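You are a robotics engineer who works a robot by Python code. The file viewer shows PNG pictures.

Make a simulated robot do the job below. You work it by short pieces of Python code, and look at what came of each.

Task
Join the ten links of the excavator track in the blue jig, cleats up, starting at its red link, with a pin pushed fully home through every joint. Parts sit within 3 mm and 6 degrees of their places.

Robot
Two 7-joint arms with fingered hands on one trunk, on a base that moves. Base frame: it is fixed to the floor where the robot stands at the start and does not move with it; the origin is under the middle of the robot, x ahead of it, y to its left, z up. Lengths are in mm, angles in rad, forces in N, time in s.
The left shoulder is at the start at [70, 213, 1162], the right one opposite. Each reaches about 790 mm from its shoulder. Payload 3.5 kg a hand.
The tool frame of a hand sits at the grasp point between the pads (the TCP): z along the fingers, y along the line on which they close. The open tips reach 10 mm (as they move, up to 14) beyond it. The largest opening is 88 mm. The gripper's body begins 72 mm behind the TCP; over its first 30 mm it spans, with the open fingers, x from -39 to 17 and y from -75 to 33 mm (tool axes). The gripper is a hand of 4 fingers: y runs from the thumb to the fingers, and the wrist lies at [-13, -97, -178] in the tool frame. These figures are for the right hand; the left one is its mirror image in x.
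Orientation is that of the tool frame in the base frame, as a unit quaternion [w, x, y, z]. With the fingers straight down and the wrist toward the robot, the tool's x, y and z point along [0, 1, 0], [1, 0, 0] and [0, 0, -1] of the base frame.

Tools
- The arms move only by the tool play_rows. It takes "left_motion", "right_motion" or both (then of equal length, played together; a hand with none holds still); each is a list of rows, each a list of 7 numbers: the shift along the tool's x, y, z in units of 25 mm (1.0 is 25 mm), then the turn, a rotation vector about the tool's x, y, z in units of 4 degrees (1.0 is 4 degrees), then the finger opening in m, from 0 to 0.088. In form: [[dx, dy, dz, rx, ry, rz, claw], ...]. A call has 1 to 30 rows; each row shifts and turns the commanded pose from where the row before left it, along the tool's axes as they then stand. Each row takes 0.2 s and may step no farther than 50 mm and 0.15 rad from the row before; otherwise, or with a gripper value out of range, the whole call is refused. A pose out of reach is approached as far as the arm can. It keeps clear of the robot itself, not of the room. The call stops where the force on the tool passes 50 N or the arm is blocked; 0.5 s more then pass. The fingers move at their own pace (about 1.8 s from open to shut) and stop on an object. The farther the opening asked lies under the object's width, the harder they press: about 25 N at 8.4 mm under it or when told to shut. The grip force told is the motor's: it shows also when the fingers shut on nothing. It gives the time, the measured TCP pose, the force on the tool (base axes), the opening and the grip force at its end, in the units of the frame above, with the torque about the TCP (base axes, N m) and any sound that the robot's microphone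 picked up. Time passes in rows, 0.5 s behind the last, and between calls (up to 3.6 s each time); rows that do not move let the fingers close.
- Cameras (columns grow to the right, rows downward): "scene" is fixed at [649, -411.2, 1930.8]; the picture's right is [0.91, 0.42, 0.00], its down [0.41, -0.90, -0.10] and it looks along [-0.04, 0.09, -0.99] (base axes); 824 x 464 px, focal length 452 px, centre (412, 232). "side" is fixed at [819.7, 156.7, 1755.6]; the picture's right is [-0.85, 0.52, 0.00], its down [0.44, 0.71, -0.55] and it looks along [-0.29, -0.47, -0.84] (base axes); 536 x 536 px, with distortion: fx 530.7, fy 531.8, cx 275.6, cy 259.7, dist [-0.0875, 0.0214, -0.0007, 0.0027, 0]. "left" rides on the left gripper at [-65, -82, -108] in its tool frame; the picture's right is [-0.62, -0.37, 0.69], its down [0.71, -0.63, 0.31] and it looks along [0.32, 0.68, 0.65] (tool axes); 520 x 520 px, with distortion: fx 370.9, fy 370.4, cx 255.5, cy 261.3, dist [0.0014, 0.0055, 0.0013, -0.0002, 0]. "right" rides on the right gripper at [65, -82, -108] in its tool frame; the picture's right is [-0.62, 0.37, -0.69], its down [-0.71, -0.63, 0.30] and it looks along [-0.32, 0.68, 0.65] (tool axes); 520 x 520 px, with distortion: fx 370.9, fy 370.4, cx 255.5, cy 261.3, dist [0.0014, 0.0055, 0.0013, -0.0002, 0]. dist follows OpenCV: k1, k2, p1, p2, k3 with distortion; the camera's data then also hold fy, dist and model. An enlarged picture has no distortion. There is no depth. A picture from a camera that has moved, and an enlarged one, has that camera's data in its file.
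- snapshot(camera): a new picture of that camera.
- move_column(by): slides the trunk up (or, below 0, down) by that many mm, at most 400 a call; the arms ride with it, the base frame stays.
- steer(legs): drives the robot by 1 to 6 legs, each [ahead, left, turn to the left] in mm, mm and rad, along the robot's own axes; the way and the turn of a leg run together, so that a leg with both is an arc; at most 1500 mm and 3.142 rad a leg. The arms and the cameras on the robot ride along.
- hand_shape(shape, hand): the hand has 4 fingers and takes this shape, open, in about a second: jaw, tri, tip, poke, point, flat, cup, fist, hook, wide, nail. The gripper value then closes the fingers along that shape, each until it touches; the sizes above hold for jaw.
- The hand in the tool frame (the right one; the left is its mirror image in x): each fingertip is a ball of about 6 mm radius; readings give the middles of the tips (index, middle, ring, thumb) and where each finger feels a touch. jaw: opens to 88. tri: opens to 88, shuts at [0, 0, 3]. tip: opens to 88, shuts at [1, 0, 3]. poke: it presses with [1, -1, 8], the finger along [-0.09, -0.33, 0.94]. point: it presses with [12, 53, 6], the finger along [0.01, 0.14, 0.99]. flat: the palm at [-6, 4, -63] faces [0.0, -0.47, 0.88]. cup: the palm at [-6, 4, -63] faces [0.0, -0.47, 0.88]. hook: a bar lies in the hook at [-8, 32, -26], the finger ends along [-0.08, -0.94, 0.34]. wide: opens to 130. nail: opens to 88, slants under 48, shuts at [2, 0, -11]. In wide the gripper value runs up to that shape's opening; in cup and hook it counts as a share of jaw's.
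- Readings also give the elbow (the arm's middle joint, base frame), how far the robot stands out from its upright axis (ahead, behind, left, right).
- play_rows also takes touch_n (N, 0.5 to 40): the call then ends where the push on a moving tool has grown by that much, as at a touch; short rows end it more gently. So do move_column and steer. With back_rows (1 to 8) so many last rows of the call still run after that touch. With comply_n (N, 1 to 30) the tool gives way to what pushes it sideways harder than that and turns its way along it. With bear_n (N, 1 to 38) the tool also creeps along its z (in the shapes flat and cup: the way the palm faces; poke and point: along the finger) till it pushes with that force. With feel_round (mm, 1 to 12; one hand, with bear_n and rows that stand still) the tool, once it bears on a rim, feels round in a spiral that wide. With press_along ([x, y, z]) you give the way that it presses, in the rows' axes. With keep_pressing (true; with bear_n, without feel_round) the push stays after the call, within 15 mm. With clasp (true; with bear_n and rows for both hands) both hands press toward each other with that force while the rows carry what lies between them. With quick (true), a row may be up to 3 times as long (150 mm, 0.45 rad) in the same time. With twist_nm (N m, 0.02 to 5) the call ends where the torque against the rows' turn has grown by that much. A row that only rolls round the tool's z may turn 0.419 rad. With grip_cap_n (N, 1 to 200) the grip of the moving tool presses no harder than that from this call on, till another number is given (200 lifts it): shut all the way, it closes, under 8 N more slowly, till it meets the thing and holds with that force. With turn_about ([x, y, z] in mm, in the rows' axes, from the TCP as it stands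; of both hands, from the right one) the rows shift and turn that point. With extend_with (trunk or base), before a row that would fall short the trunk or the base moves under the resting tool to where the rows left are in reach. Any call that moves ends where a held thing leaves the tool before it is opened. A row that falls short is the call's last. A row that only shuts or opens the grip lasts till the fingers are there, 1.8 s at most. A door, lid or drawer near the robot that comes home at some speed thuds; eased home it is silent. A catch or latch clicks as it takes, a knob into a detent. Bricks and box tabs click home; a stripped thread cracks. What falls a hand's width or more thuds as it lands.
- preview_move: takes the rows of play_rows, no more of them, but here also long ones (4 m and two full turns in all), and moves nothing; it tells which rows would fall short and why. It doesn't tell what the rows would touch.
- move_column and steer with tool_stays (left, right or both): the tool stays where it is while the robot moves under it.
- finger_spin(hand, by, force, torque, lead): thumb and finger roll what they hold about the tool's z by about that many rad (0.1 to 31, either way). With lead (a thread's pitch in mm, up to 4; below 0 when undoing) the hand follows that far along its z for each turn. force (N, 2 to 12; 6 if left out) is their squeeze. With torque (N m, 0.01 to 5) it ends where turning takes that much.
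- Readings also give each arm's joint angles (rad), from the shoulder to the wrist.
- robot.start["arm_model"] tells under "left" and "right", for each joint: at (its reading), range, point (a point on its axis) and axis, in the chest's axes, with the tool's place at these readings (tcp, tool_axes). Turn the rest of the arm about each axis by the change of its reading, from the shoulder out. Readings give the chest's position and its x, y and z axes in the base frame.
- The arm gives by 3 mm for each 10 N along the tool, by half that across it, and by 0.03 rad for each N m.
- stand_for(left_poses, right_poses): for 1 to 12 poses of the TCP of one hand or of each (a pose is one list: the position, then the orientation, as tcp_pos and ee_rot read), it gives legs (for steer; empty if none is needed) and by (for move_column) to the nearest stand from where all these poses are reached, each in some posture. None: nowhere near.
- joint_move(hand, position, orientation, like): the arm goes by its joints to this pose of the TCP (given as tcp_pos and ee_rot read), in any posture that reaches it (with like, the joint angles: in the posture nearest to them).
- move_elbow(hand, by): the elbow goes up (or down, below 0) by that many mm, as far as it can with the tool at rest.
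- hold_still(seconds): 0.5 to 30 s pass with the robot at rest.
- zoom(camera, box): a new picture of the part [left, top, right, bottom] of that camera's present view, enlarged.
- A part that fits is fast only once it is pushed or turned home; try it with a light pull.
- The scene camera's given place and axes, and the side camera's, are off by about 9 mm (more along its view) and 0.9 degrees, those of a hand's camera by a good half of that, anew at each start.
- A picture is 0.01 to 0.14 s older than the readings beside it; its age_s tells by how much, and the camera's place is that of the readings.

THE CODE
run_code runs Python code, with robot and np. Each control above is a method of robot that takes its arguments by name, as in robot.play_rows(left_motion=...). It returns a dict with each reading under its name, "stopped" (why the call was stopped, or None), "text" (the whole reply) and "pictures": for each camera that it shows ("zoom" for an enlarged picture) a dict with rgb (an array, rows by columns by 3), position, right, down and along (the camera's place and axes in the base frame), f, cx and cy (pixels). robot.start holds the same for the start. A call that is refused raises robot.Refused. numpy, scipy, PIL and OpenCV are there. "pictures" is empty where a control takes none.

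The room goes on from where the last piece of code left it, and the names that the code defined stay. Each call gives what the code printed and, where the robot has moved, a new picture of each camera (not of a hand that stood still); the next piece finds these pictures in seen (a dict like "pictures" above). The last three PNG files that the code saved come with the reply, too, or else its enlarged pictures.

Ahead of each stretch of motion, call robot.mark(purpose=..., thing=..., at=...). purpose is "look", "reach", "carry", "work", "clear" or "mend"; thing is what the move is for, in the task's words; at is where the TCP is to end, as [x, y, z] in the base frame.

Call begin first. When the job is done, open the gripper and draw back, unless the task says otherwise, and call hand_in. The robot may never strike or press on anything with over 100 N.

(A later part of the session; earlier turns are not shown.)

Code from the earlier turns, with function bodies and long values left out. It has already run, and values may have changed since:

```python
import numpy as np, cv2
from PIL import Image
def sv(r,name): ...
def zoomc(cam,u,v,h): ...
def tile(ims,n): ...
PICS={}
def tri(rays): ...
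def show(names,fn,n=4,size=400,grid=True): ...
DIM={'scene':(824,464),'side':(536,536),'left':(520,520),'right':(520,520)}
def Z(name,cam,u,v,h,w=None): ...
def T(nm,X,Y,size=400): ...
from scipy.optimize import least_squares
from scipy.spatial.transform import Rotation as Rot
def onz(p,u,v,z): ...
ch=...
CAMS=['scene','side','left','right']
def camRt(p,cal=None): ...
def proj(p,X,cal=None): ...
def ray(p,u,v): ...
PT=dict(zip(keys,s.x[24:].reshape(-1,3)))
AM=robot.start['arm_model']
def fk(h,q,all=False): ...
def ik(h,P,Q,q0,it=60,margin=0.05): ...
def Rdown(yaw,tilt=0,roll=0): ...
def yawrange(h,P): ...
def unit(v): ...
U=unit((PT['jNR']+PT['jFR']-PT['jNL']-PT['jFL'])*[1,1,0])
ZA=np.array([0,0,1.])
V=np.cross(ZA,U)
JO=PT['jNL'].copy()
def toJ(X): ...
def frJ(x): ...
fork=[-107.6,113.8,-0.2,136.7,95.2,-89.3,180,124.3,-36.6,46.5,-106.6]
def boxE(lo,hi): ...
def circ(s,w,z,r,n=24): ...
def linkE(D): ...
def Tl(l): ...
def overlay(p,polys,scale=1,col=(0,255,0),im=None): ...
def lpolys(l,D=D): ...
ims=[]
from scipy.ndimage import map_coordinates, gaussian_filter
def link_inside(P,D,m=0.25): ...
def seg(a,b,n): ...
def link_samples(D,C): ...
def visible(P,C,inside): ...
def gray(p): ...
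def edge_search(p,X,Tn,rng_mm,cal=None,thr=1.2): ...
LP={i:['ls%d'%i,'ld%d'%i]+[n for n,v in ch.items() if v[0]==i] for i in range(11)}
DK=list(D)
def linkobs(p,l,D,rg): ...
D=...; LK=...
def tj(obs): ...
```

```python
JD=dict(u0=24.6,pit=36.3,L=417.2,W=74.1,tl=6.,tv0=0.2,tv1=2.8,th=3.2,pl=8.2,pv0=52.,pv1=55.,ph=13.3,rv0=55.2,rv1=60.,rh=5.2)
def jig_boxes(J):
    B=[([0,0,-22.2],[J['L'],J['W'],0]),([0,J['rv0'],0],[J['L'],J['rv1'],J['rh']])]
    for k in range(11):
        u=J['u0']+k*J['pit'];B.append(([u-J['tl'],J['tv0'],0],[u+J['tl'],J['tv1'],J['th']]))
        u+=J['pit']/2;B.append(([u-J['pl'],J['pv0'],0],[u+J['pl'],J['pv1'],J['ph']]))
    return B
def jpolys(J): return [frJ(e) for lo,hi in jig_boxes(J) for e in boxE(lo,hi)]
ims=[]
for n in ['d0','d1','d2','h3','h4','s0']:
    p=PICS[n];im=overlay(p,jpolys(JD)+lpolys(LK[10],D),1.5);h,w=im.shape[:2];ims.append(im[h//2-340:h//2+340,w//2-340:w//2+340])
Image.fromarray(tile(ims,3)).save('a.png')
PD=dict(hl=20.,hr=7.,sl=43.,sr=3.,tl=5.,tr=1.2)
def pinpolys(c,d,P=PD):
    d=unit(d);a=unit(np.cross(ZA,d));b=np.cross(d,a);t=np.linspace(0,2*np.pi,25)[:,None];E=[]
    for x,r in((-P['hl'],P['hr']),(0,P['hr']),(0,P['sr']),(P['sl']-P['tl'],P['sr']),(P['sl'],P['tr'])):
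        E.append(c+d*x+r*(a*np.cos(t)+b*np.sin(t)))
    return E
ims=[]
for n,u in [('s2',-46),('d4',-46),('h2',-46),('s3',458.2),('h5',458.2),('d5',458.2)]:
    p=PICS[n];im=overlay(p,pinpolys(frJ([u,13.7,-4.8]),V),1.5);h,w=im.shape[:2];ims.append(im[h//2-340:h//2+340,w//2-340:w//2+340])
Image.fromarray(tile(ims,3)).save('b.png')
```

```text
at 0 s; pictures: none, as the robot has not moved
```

View /workdir/runs/start0/a.png

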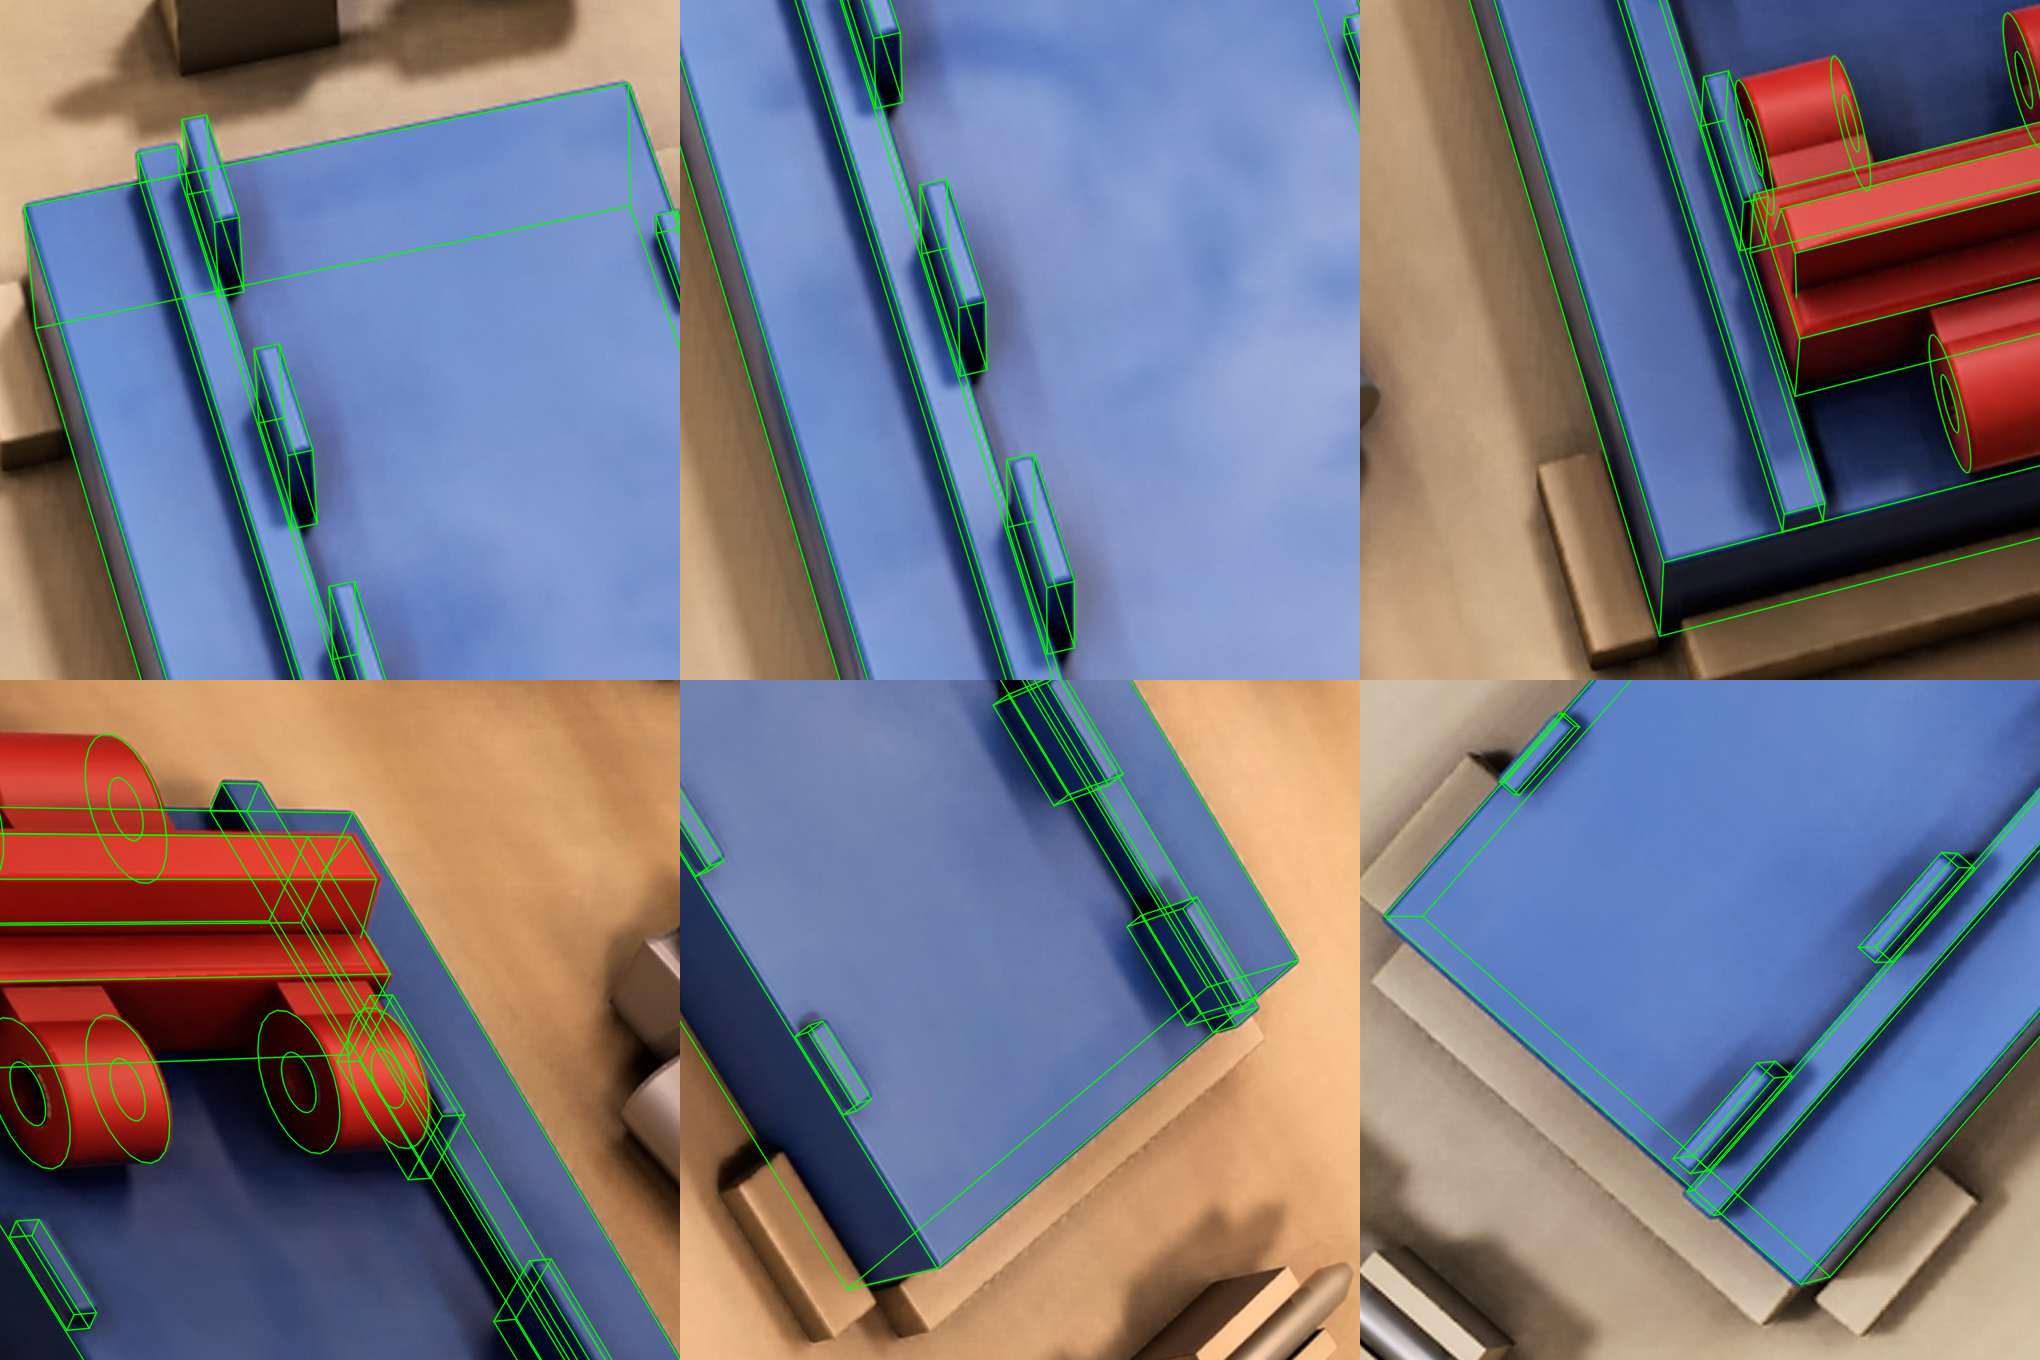

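View /workdir/runs/start0/b.png

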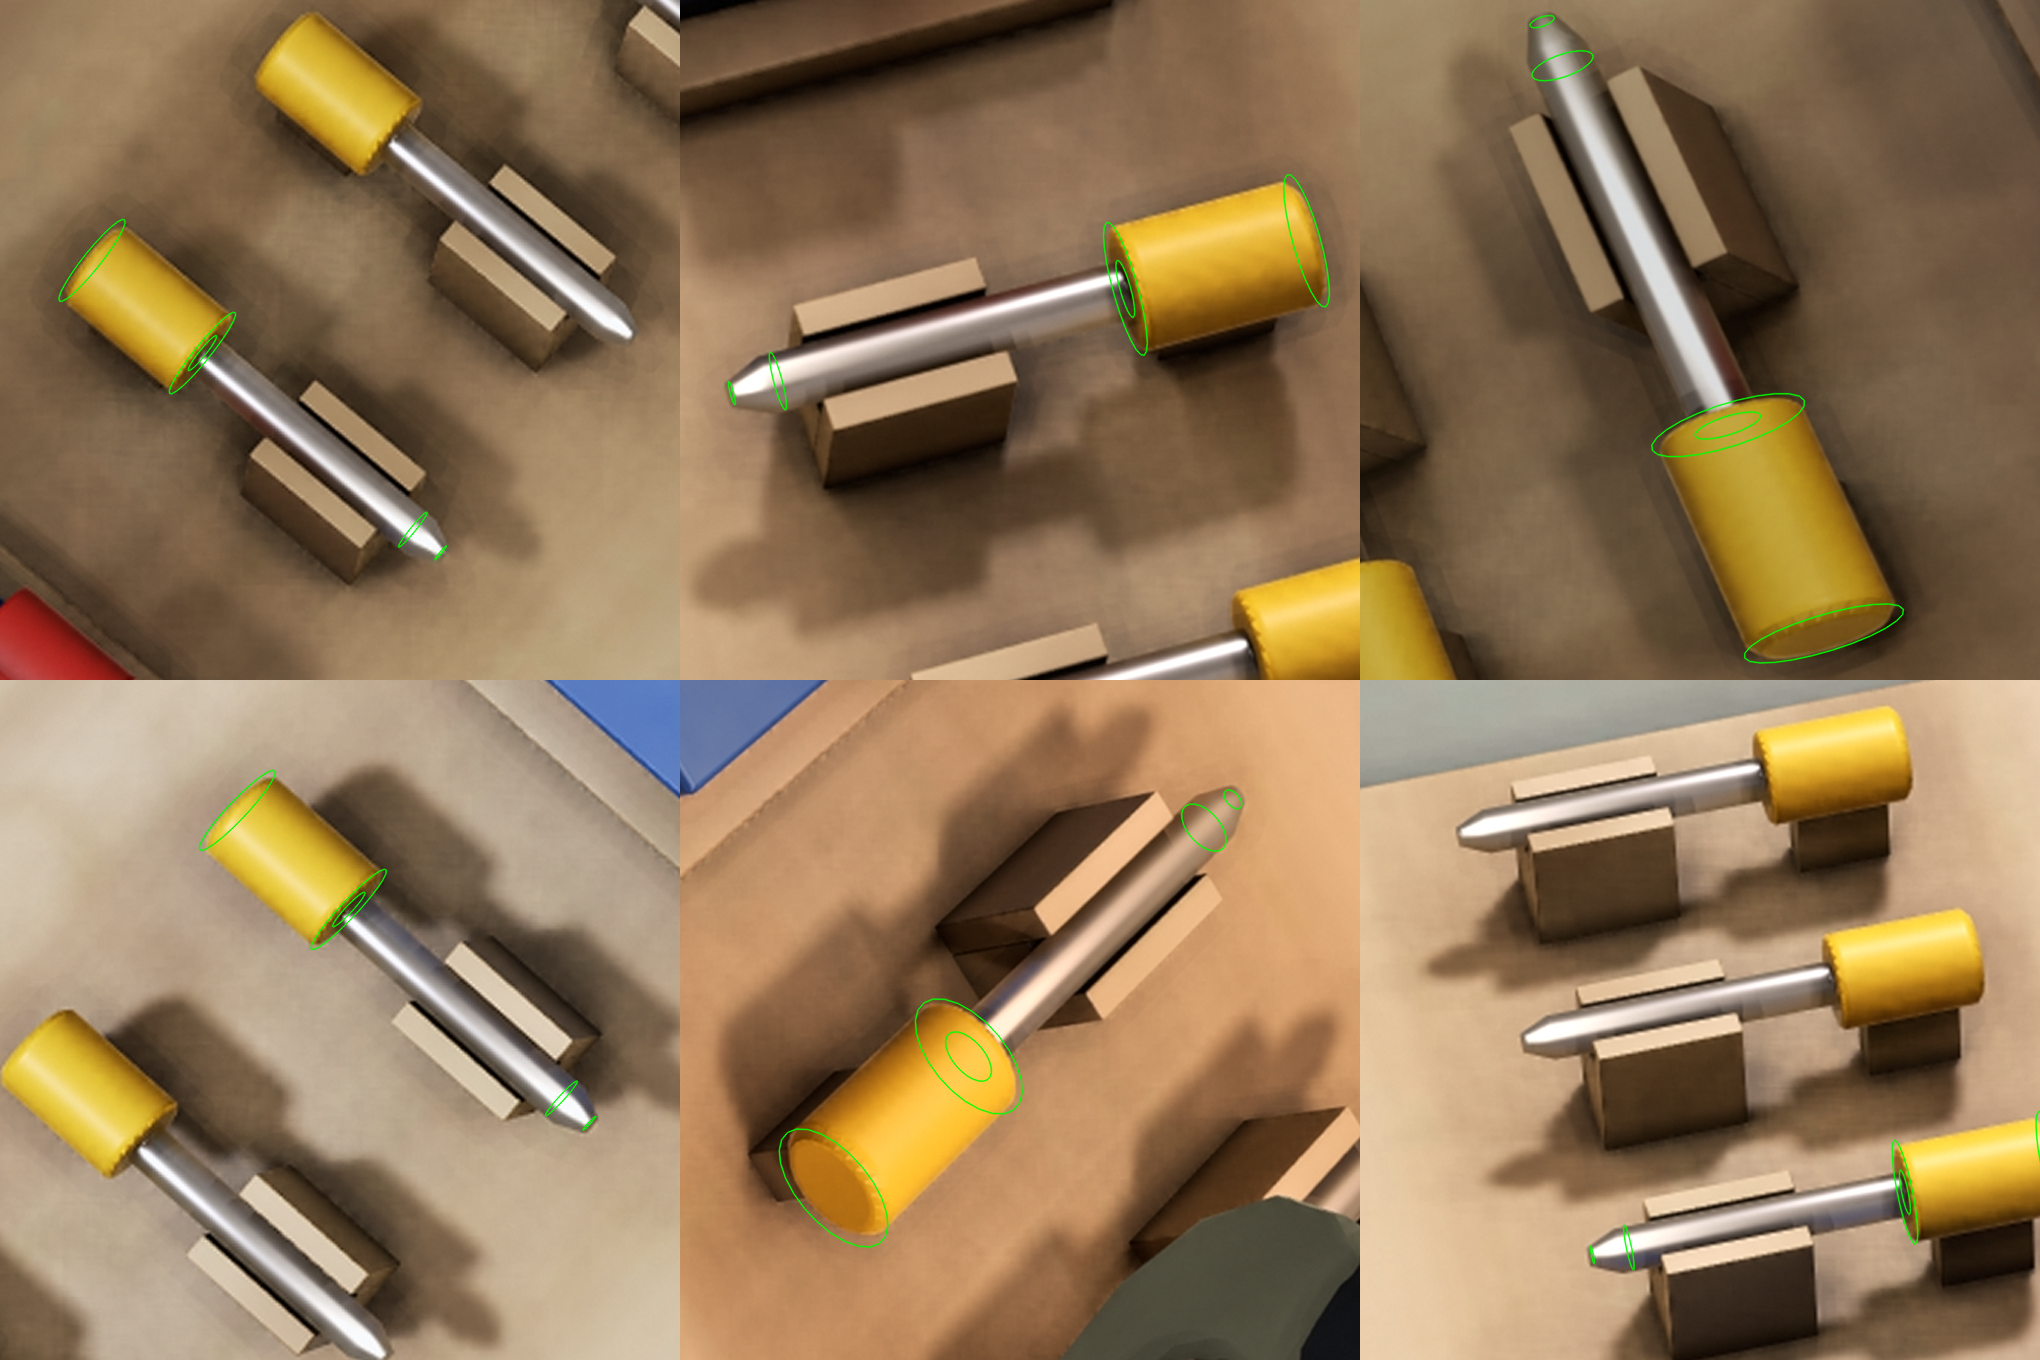

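```python
ims=[]
for c,u,v,h in [('right',130,390,130),('left',430,430,90),('side',420,440,95),('side',352,55,45),('side',360,315,40)]:
    im=Z('t',c,u,v,h)['rgb'];ims.append(cv2.resize(im,(536,536)))
ims.append(cv2.resize(Z('t','scene',230,190,36)['rgb'][:,180:644],(536,536)))
Image.fromarray(tile(ims,3)).save('a.png')
for c,pts in [('right',[(0,250),(90,410),(0,330),(60,510),(0,440),(20,480)]),('left',[(395,492),(403,519)])]:
    p=dict(robot.start['pictures'][c]);p['cam']=c
    for u,v in pts: print(c,u,v,[toJ(onz(p,u,v,z)) for z in (850,500,200,0)])
```

```text
right 0 250 [array([206.88, -80.44, -38.47]), array([ 130.64,   42.01, -388.47]), array([  65.28,  146.96, -688.47]), array([  21.71,  216.92, -888.47])]
right 90 410 [array([410.76, -93.8 , -38.47]), array([ 490.32,   18.43, -388.47]), array([ 558.51,  114.63, -688.47]), array([ 603.97,  178.76, -888.47])]
right 0 330 [array([ 284.24, -122.5 ,  -38.47]), array([ 267.11,  -32.2 , -388.47]), array([ 252.42,   45.2 , -688.47]), array([ 242.63,   96.8 , -888.47])]
right 60 510 [array([ 471.31, -166.1 ,  -38.47]), array([ 597.14, -109.12, -388.47]), array([ 704.99,  -60.28, -688.47]), array([ 776.89,  -27.71, -888.47])]
right 0 440 [array([ 377.62, -172.97,  -38.47]), array([ 431.84, -121.24, -388.47]), array([ 478.32,  -76.9 , -688.47]), array([ 509.31,  -47.34, -888.47])]
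right 20 480 [array([ 420.81, -177.87,  -38.47]), array([ 508.04, -129.89, -388.47]), array([ 582.81,  -88.76, -688.47]), array([ 632.66,  -61.34, -888.47])]
left 395 492 [array([-141.33,  -91.17,  -38.47]), array([-319.8 ,  -94.41, -388.47]), array([-472.77,  -97.2 , -688.47]), array([-574.75,  -99.05, -888.47])]
left 403 519 [array([-142.18, -111.9 ,  -38.47]), array([-321.42, -134.11, -388.47]), array([-475.05, -153.15, -688.47]), array([-577.48, -165.84, -888.47])]
at 0 s; pictures: a.png
```

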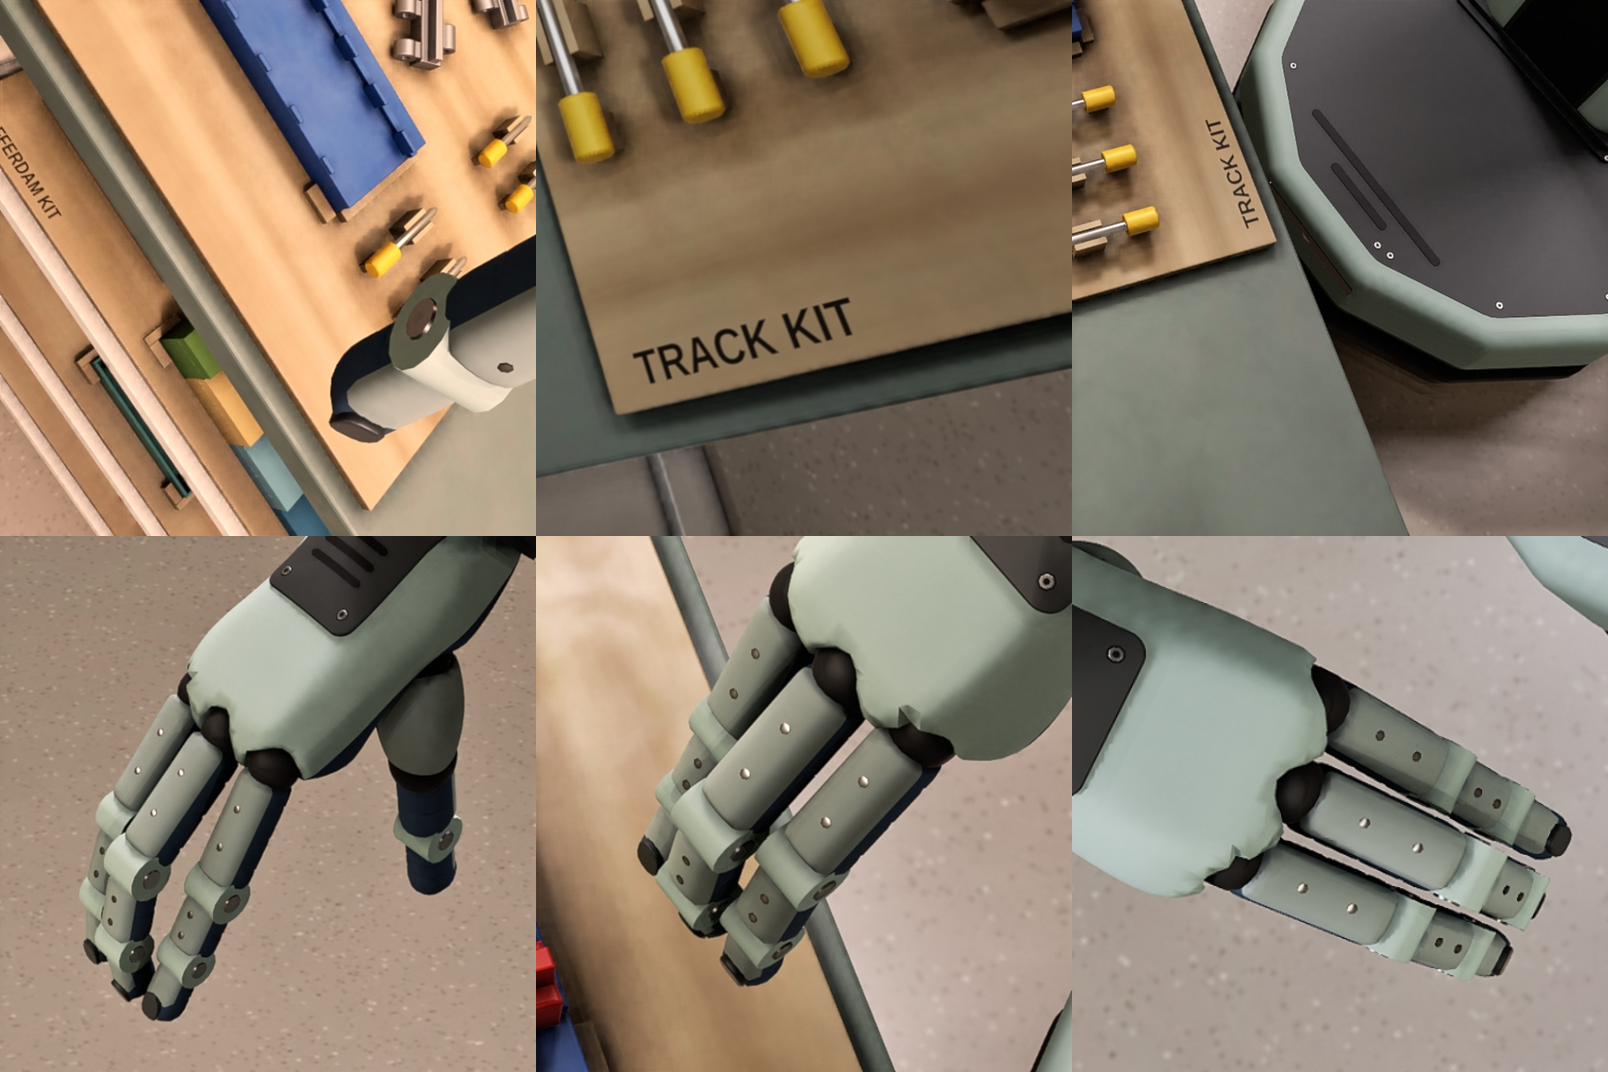

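```python
p=dict(robot.start['pictures']['scene']);p['cam']='scene'
for u,v in [(237,110),(240,140),(267,171),(300,182),(335,177),(362,152),(372,120),(366,85),(343,57),(312,43)]:
    print((u,v),onz(p,u,v,200)[:2],end='; ')
print()
LJ=np.array([toJ(l[:3]) for l in LK]);TH=np.degrees(np.arctan2(V[1],V[0]))
DEL=[((TH-90-np.degrees(l[3]))+180)%360-180 for l in LK];print(np.array(DEL))
def inchest(st,u,v,z,yaw,tilt=0):
    ur,vr,hd,zc=st;c,s=np.cos(np.radians(-hd)),np.sin(np.radians(-hd))
    x,y=v-vr,-(u-ur);return np.array([c*x-s*y,s*x+c*y,z+JO[2]-zc]),Rdown(yaw-hd,tilt)
def follow(h,st,q,a,b):
    a=np.array(a,float);b=np.array(b,float);n=int(max(np.linalg.norm(b[:3]-a[:3])/40,abs(b[3]-a[3])/10,1))+1
    for t in np.linspace(0,1,n+1)[1:]:
        q,ok=ik(h,*inchest(st,*(a+(b-a)*t)),q,30,0.03)
        if not ok:return q,False
    return q,True
def options(h,st,i,k):
    up=JD['u0']+k*JD['pit'];out=[]
    home=[up,29,60,-30 if h=='left' else 30,0]
    q0,ok=ik(h,*inchest(st,*home),AM[h]['at'],200)
    if not ok:return ['nohome']
    for py in(0,180,-180):
        yk=py-DEL[i]
        if abs(yk)>200:continue
        for tilt in(0,20,-20):
            a=[LJ[i,0],LJ[i,1],-8,yk,tilt];b=[up,29,12,py,tilt]
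            q,ok=follow(h,st,q0,home,a)
            if ok:q,ok=follow(h,st,q,a,b)
            if ok: out.append((int(yk),py,tilt));break
    return out
for st in [(208,-390,0,1170),(300,-390,0,1170)]:
    print(st)
    for i in range(5): print('L',i,options('left',st,i,1),options('left',st,i,3),options('left',st,i,5))
    for i in range(5,10): print('R',i,options('right',st,i,6),options('right',st,i,8),options('right',st,i,10))
```

```text
(237, 110) [-240.69 -104.28]; (240, 140) [-176.56 -207.69]; (267, 171) [ -26.75 -275.15]; (300, 182) [ 108.5  -261.69]; (335, 177) [ 223.55 -188.3 ]; (362, 152) [277.36 -55.55]; (372, 120) [259.31  76.91]; (366, 85) [178.29 196.37]; (343, 57) [ 46.7  263.47]; (312, 43) [-90.48 265.36]; 
[   0.96  140.15 -106.49  116.74  158.07  -17.14   73.35  129.63  -69.69 -153.32   -0.02]
(208, -390, 0, 1170)
L 0 [(0, 0, 0)] [(0, 0, 0)] [(0, 0, 0)]
L 1 [(39, 180, 0)] [] []
L 2 [(106, 0, 0), (-73, -180, 0)] [(106, 0, 0), (-73, -180, 0)] [(106, 0, 0), (-73, -180, 0)]
L 3 [(-116, 0, 0)] [(-116, 0, 0)] [(-116, 0, 0)]
L 4 [] [] []
R 5 [(17, 0, 0)] [(17, 0, 0)] [(17, 0, 0)]
R 6 [(-73, 0, 20), (106, 180, -20)] [(-73, 0, 20), (106, 180, -20)] [(-73, 0, 20), (106, 180, -20)]
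R 7 [(50, 180, 0)] [(50, 180, 0)] [(50, 180, 0)]
R 8 [(69, 0, 0)] [(69, 0, 0)] [(69, 0, 0)]
R 9 [] [(-26, -180, 0)] [(-26, -180, 0)]
(300, -390, 0, 1170)
L 0 [(0, 0, 0)] [(0, 0, 0)] [(0, 0, 0)]
L 1 [(39, 180, 0)] [(39, 180, 0)] [(39, 180, 0)]
L 2 [(106, 0, 0), (-73, -180, 0)] [(106, 0, 0), (-73, -180, 0)] [(106, 0, 0), (-73, -180, 0)]
L 3 [(-116, 0, 0), (63, 180, 0)] [(-116, 0, 0), (63, 180, 0)] [(-116, 0, 0)]
L 4 [(21, 180, 0)] [(21, 180, 0)] []
R 5 [(17, 0, 0)] [(17, 0, 0)] [(17, 0, 0)]
R 6 [(106, 180, -20)] [(106, 180, -20)] [(106, 180, -20)]
R 7 [(50, 180, 0)] [(50, 180, 0)] [(50, 180, 0)]
R 8 [(69, 0, 0)] [(69, 0, 0)] [(69, 0, 0)]
R 9 [] [] []
at 0 s; pictures: none, as the robot has not moved
```

```python
S=robot.start
def q2R(q): return Rot.from_quat([q[1],q[2],q[3],q[0]]).as_matrix()
def R2q(R): q=Rot.from_matrix(R).as_quat();return [q[3],q[0],q[1],q[2]]
def pose(h,r=None):
    r=r or S; return np.array(r[h+'_tcp_pos'],float),q2R(r[h+'_ee_rot'])
def mkrows(P,R,targets):
    rows=[]
    for (P2,R2,g) in targets:
        rows.append([*(R.T@(P2-P)/25),*(np.degrees(Rot.from_matrix(R.T@R2).as_rotvec())/4),g/1000.]);P,R=P2,R2
    return [[float(x) for x in r] for r in rows]
def prev(h,st,wps,verbose=False):
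    C=np.array(S['chest position']);tg=[];last=None
    for w in wps:
        w=np.array(w,float)
        n=1 if last is None else int(abs(w[3]-last[3])//60)+1
        for t in np.linspace(0,1,n+1)[1:]:
            P,R=inchest(st,*(w if last is None else last+(w-last)*t));tg.append((P+C,R,70))
        last=w
    r=robot.preview_move(**{h+'_motion':mkrows(*pose(h),tg)})
    return r
st=(250,-392,0,1170)
r=prev('left',st,[[60,29,100,0,0],[LJ[4,0],LJ[4,1],-8,22,0],[LJ[4,0],LJ[4,1],50,22,0],[61,29,60,180,0],[61,29,12,180,0]])
print(r)
r=prev('right',st,[[400,29,100,0,0],[LJ[9,0],LJ[9,1],-8,-27,0],[LJ[9,0],LJ[9,1],50,-27,0],[388,29,60,-180,0],[388,29,12,-180,0]])
print(r)
```

```text
{'stopped': None, 'text': 'every row is in reach\nleft fingertips at the last pose, as now bent (base frame): [[375.0, 192.0, 891.0], [374.0, 178.0, 890.0], [374.0, 164.0, 893.0], [474.0, 187.0, 893.0]]', 'every row is in reach': '', 'left fingertips at the last pose, as now bent (base frame)': [[375.0, 192.0, 891.0], [374.0, 178.0, 890.0], [374.0, 164.0, 893.0], [474.0, 187.0, 893.0]], 'pictures': {}}
{'stopped': None, 'text': "right hand would fall short: row 1, 2, 3, 4, 5, 6, 7 (row 1: the arm would meet the robot's body; short by 285.0 mm and 0.0 rad; another posture of the arm reaches the last pose; with extend_with the robot looks for a place from which the rows are in reach)\nright fingertips at the last pose, as now bent (base frame): [[375.0, -144.0, 892.0], [374.0, -130.0, 891.0], [374.0, -116.0, 894.0], [474.0, -139.0, 893.0]]", 'right hand would fall short': "row 1, 2, 3, 4, 5, 6, 7 (row 1: the arm would meet the robot's body; short by 285.0 mm and 0.0 rad; another posture of the arm reaches the last pose; with extend_with the robot looks for a place from which the rows are in reach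)", 'right fingertips at the last pose, as now bent (base frame)': [[375.0, -144.0, 892.0], [374.0, -130.0, 891.0], [374.0, -116.0, 894.0], [474.0, -139.0, 893.0]], 'pictures': {}}
at 0 s; pictures: scene, side
```

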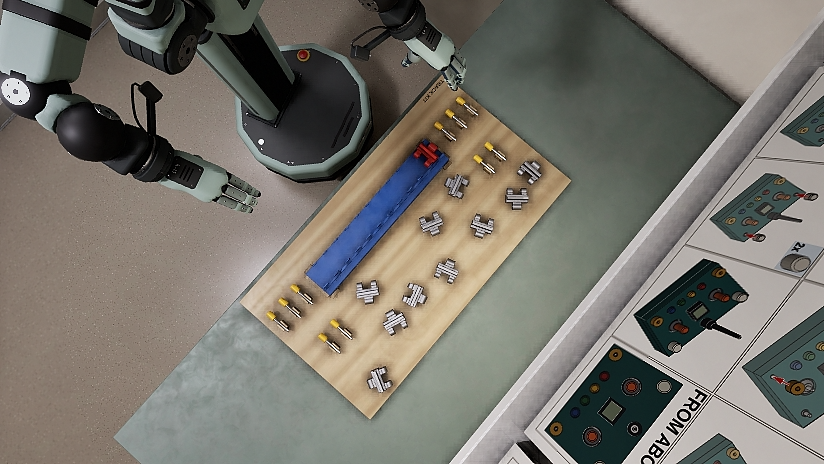

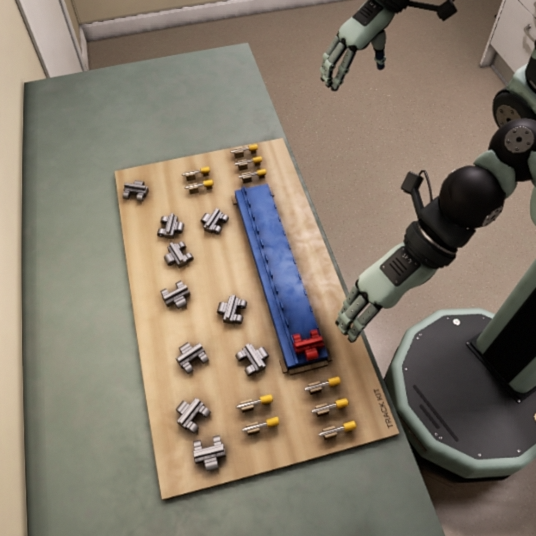

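```python
def mirror(st,wps): return [[2*st[0]-w[0],w[1],w[2],-w[3],w[4]] for w in wps]
def cyc(i,k,py,tilt=0):
    up=JD['u0']+k*JD['pit'];yk=py-DEL[i]
    return [[up,29,100,0,0],[LJ[i,0],LJ[i,1],-8,yk,tilt],[LJ[i,0],LJ[i,1],50,yk,tilt],[up,29,60,py,tilt],[up,29,12,py,tilt]]
def short(r):
    t=r['text'].split('\n')[0]; return 'ok' if 'every row' in t else t[28:130]
for ur in (215,240,265):
    st=(ur,-392,0,1165);print(st)
    for h,i,k,py,tl in [('left',4,1,180,0),('left',1,2,180,0),('left',4,2,180,0),('left',2,3,0,0),('left',2,3,-180,0),('left',3,5,0,0),('left',0,4,0,0),('right',5,6,0,0),('right',6,7,0,0),('right',6,7,0,20),('right',6,7,180,-20),('right',8,8,0,0),('right',7,9,180,0),('right',7,9,0,0),('right',9,10,-180,0)]:
        w=cyc(i,k,py,tl)
        if h=='right':w=mirror(st,w)
        print(' ',h,i,k,py,tl,short(prev('left',st,w)))
```

```text
(215, -392, 0, 1165)
  left 4 1 180 0 row 5, 6, 7 (row 5: the arm would meet the robot's body; short by 13.0 mm and 0.175 rad; another postu
  left 1 2 180 0 row 5, 6, 7 (row 5: the arm would meet the robot's body; short by 25.0 mm and 0.244 rad; another postu
  left 4 2 180 0 row 5, 6, 7 (row 5: the arm would meet the robot's body; short by 37.0 mm and 0.489 rad; another postu
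  left 2 3 0 0 ok
  left 2 3 -180 0 ok
  left 3 5 0 0 ok
  left 0 4 0 0 ok
  right 5 6 0 0 ok
  right 6 7 0 0 row 3, 4, 5 (row 3: joint 2, 5 at its end (1 is at the shoulder); short by 29.0 mm and 0.157 rad; anot
  right 6 7 0 20 row 3, 4, 5 (row 3: joint 2 at its end (1 is at the shoulder); short by 78.0 mm and 0.471 rad; another
  right 6 7 180 -20 row 3, 4, 5, 6, 7 (row 3: the arm is stretched; short by 35.0 mm and 0.279 rad; another posture of the
  right 8 8 0 0 ok
  right 7 9 180 0 ok
  right 7 9 0 0 row 4, 5, 6 (row 4: joint 2 at its end (1 is at the shoulder); short by 20.0 mm and 0.297 rad; another
  right 9 10 -180 0 ok
(240, -392, 0, 1165)
  left 4 1 180 0 ok
  left 1 2 180 0 ok
  left 4 2 180 0 row 5, 6, 7 (row 5: the arm would meet the robot's body; short by 10.0 mm and 0.122 rad; another postu
  left 2 3 0 0 ok
  left 2 3 -180 0 ok
  left 3 5 0 0 ok
  left 0 4 0 0 ok
  right 5 6 0 0 ok
  right 6 7 0 0 row 3, 4, 5 (row 3: joint 2, 5 at its end (1 is at the shoulder); short by 41.0 mm and 0.227 rad; anot
  right 6 7 0 20 row 3, 4, 5 (row 3: the arm would meet the robot's body; short by 99.0 mm and 0.576 rad; another postu
  right 6 7 180 -20 row 3, 4, 5, 6, 7 (row 3: the arm is stretched; short by 36.0 mm and 0.297 rad; another posture of the
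  right 8 8 0 0 ok
  right 7 9 180 0 ok
  right 7 9 0 0 row 4, 5, 6 (row 4: the arm would meet the robot's body; short by 33.0 mm and 0.506 rad; another postu
  right 9 10 -180 0 ok
(265, -392, 0, 1165)
  left 4 1 180 0 ok
  left 1 2 180 0 ok
  left 4 2 180 0 ok
  left 2 3 0 0 ok
  left 2 3 -180 0 ok
  left 3 5 0 0 ok
  left 0 4 0 0 ok
  right 5 6 0 0 ok
  right 6 7 0 0 row 3, 4, 5 (row 3: joint 2, 5 at its end (1 is at the shoulder); short by 56.0 mm and 0.332 rad; anot
  right 6 7 0 20 row 3, 4, 5, 6 (row 3: the arm would meet the robot's body; short by 108.0 mm and 0.646 rad; another p
  right 6 7 180 -20 row 3, 4, 5, 6, 7 (row 3: the arm is stretched; short by 38.0 mm and 0.314 rad; another posture of the
  right 8 8 0 0 ok
  right 7 9 180 0 ok
  right 7 9 0 0 row 4, 5, 6 (row 4: the arm would meet the robot's body; short by 42.0 mm and 0.628 rad; another postu
  right 9 10 -180 0 row 5, 6, 7 (row 5: the arm would meet the robot's body; short by 40.0 mm and 0.384 rad; another postu
at 0 s; pictures: scene, side
```

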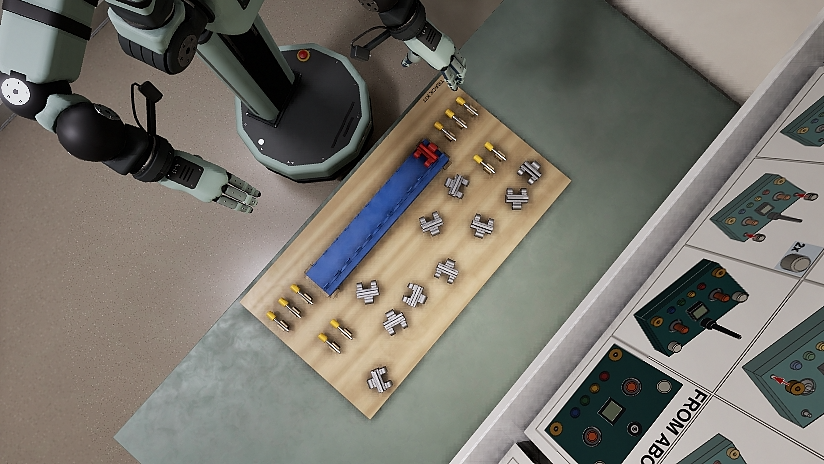

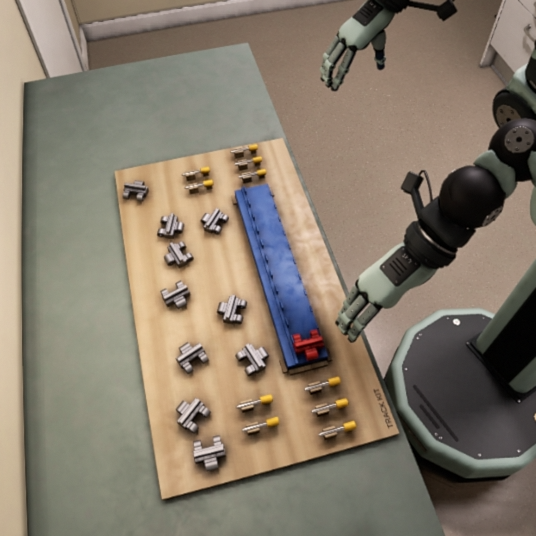

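```python
PD=dict(hl=20.,hr=6.6,sl=43.,sr=2.95,tl=5.,tr=1.3)
def pin_inside(P,PD=PD,m=0.25):
    x=P[...,0];r=np.hypot(P[...,1],P[...,2])
    return ((x>-PD['hl']+m)&(x<-m)&(r<PD['hr']-m))|((x>-1)&(x<PD['sl']-PD['tl'])&(r<PD['sr']-m))
def pin_samples(PD,C):
    S_=[];d=unit([0,C[1],C[2]]);n=np.array([0,d[2],-d[1]]);ex=np.array([1.,0,0])
    for g in(-1,1):
        S_+=[seg(-PD['hl']*ex+g*n*PD['hr'],g*n*PD['hr'],10),seg(g*n*PD['sr'],(PD['sl']-PD['tl'])*ex+g*n*PD['sr'],14),seg((PD['sl']-PD['tl'])*ex+g*n*PD['sr'],PD['sl']*ex+g*n*PD['tr'],4)]
    # silhouette halves of the (bevelled) end faces
    for x,r,out in((-PD['hl'],PD['hr']-0.9,-1),(0,PD['hr']-0.9,1),(PD['sl'],PD['tr']-0.1,1)):
        sg=-1 if out*(C[0]-x)>0 else 1
        t=np.radians(np.linspace(-60,60,7 if r>2 else 3))[:,None]
        S_.append((x*ex+r*(sg*d*np.cos(t)+n*np.sin(t)),-sg*d*np.sin(t)+n*np.cos(t)))
    return np.vstack([a for a,b in S_]),np.vstack([b for a,b in S_])
def T6(x): return Rot.from_euler('ZYX',x[3:6]).as_matrix(),np.array(x[:3])
ps=dict(robot.start['pictures']['scene']);ps['cam']='scene'
heads=[(438,125),(449,113),(460,101),(478,159),(489,146),(295,289),(283,302),(271,315),(335,324),(323,337)]
PN=[]
for j,(u,v) in enumerate(heads):
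    c=toJ(onz(ps,u+.5,v+.5,JO[2]-4.8));print(j,c)
    PN.append(np.r_[frJ([c[0],c[1]+10,-4.8]),np.radians(TH),0,0])
def zoomat(name,cam,X,half_mm,base=None):
    p=dict(base or (seen[cam] if cam in seen else robot.start['pictures'][cam]));p['cam']=cam
    R,C=camRt(p);dist=(X-C)@R[:,2]
    if dist<20:return None
    q=proj(p,X)[0];h=max(half_mm*p['f']/dist,DIM[cam][1]/2/12)
    if not(0<q[0]<DIM[cam][0] and 0<q[1]<DIM[cam][1]):return None
    return Z(name,cam,q[0],q[1],min(h,DIM[cam][1]/2-1))
PP={}
for j,x in enumerate(PN):
    PP[j]=[]
    for cam in CAMS:
        if cam=='right' and j not in(5,8,9):continue
        if zoomat('p%d%s'%(j,cam),cam,x[:3]+V*12,42,robot.start['pictures'][cam]) is not None:PP[j].append('p%d%s'%(j,cam))
PK=list(PD)
for rg in(2.0,1.2,0.7,0.5):
    ob=[]
    for j,x in enumerate(PN):
        for n in PP[j]:
            p=PICS[n];R,t=T6(x);C=(camRt(p)[1]-t)@R;P,Tn=pin_samples(PD,C)
            q,nn,ok,pm=edge_search(p,P@R.T+t,Tn@R.T,rg);ok&=visible(P,C,lambda y:pin_inside(y,PD))
            ob.append((j,n,C,ok,q[ok],nn[ok],pm))
    def res(x):
        Pd=dict(zip(PK,x[:6]));y=x[6:].reshape(-1,4);r=[]
        for j,n,C,ok,q,nn,pm in ob:
            R,t=T6(np.r_[y[j],0,0]);r.append(((proj(PICS[n],pin_samples(Pd,C)[0][ok]@R.T+t)-q)*nn).sum(1)/pm/0.2)
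        r.append((x[:6]-[20,6.6,43,2.95,5,1.3])/(0.01 if rg>1 else 0.3));r.append((y[:,2]-y[:,2].mean())/0.05)
        return np.concatenate(r)
    s=least_squares(res,np.r_[[PD[k] for k in PK],np.array(PN)[:,:4].ravel()],loss='cauchy',x_scale='jac',max_nfev=15)
    PD.update(zip(PK,s.x[:6]));PN=[np.r_[y,0,0] for y in s.x[6:].reshape(-1,4)]
print(PD,np.median(np.abs(s.fun))*.2)
for j,x in enumerate(PN):print(j,toJ(x[:3]),np.degrees(x[3])-TH,PP[j])
ims=[]
for j in range(10):
    p=PICS['p%dscene'%j];im=overlay(p,pinpolys(PN[j][:3],T6(PN[j])[0][:,0],PD));ims.append(im[32:432,212:612])
Image.fromarray(tile(ims,5)).save('a.png')
```

```text
0 [-46.64   2.32  -4.8 ]
1 [-85.91   3.05  -4.8 ]
2 [-125.39    3.79   -4.8 ]
3 [-45.79 126.58  -4.8 ]
4 [-86.64 126.08  -4.8 ]
5 [459.24   5.37  -4.8 ]
6 [498.84   4.46  -4.8 ]
7 [538.22   3.56  -4.8 ]
8 [458.33 126.84  -4.8 ]
9 [497.66 125.6   -4.8 ]
{'hl': np.float64(20.03615205948676), 'hr': np.float64(6.576334459023251), 'sl': np.float64(42.67308902131238), 'sr': np.float64(3.0261398000978534), 'tl': np.float64(4.008717865071545), 'tr': np.float64(1.3595085624175016)} 0.08450322149711338
0 [-46.13  12.58  -5.06] 0.7986609446740669 ['p0scene', 'p0side', 'p0left']
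1 [-86.38  13.73  -5.11] 0.050719873668327864 ['p1scene', 'p1side', 'p1left']
2 [-125.93   13.64   -5.3 ] 0.13325921795890494 ['p2scene', 'p2side', 'p2left']
3 [-46.03 135.62  -5.17] -0.03517269915304766 ['p3scene', 'p3side', 'p3left']
4 [-86.4  135.59  -5.3 ] 0.02001432998178032 ['p4scene', 'p4side', 'p4left']
5 [459.31  14.57  -4.96] 1.7658997225219206 ['p5scene', 'p5side', 'p5right']
6 [498.65  13.85  -5.29] -0.1585022246683252 ['p6scene', 'p6side']
7 [539.12  13.75  -5.66] -0.19234308893248198 ['p7scene', 'p7side']
8 [458.29 135.86  -5.39] -0.22295636445092626 ['p8scene', 'p8side', 'p8right']
9 [498.73 135.49  -5.49] -0.09777979309215468 ['p9scene', 'p9side', 'p9right']
at 0 s; pictures: a.png
```

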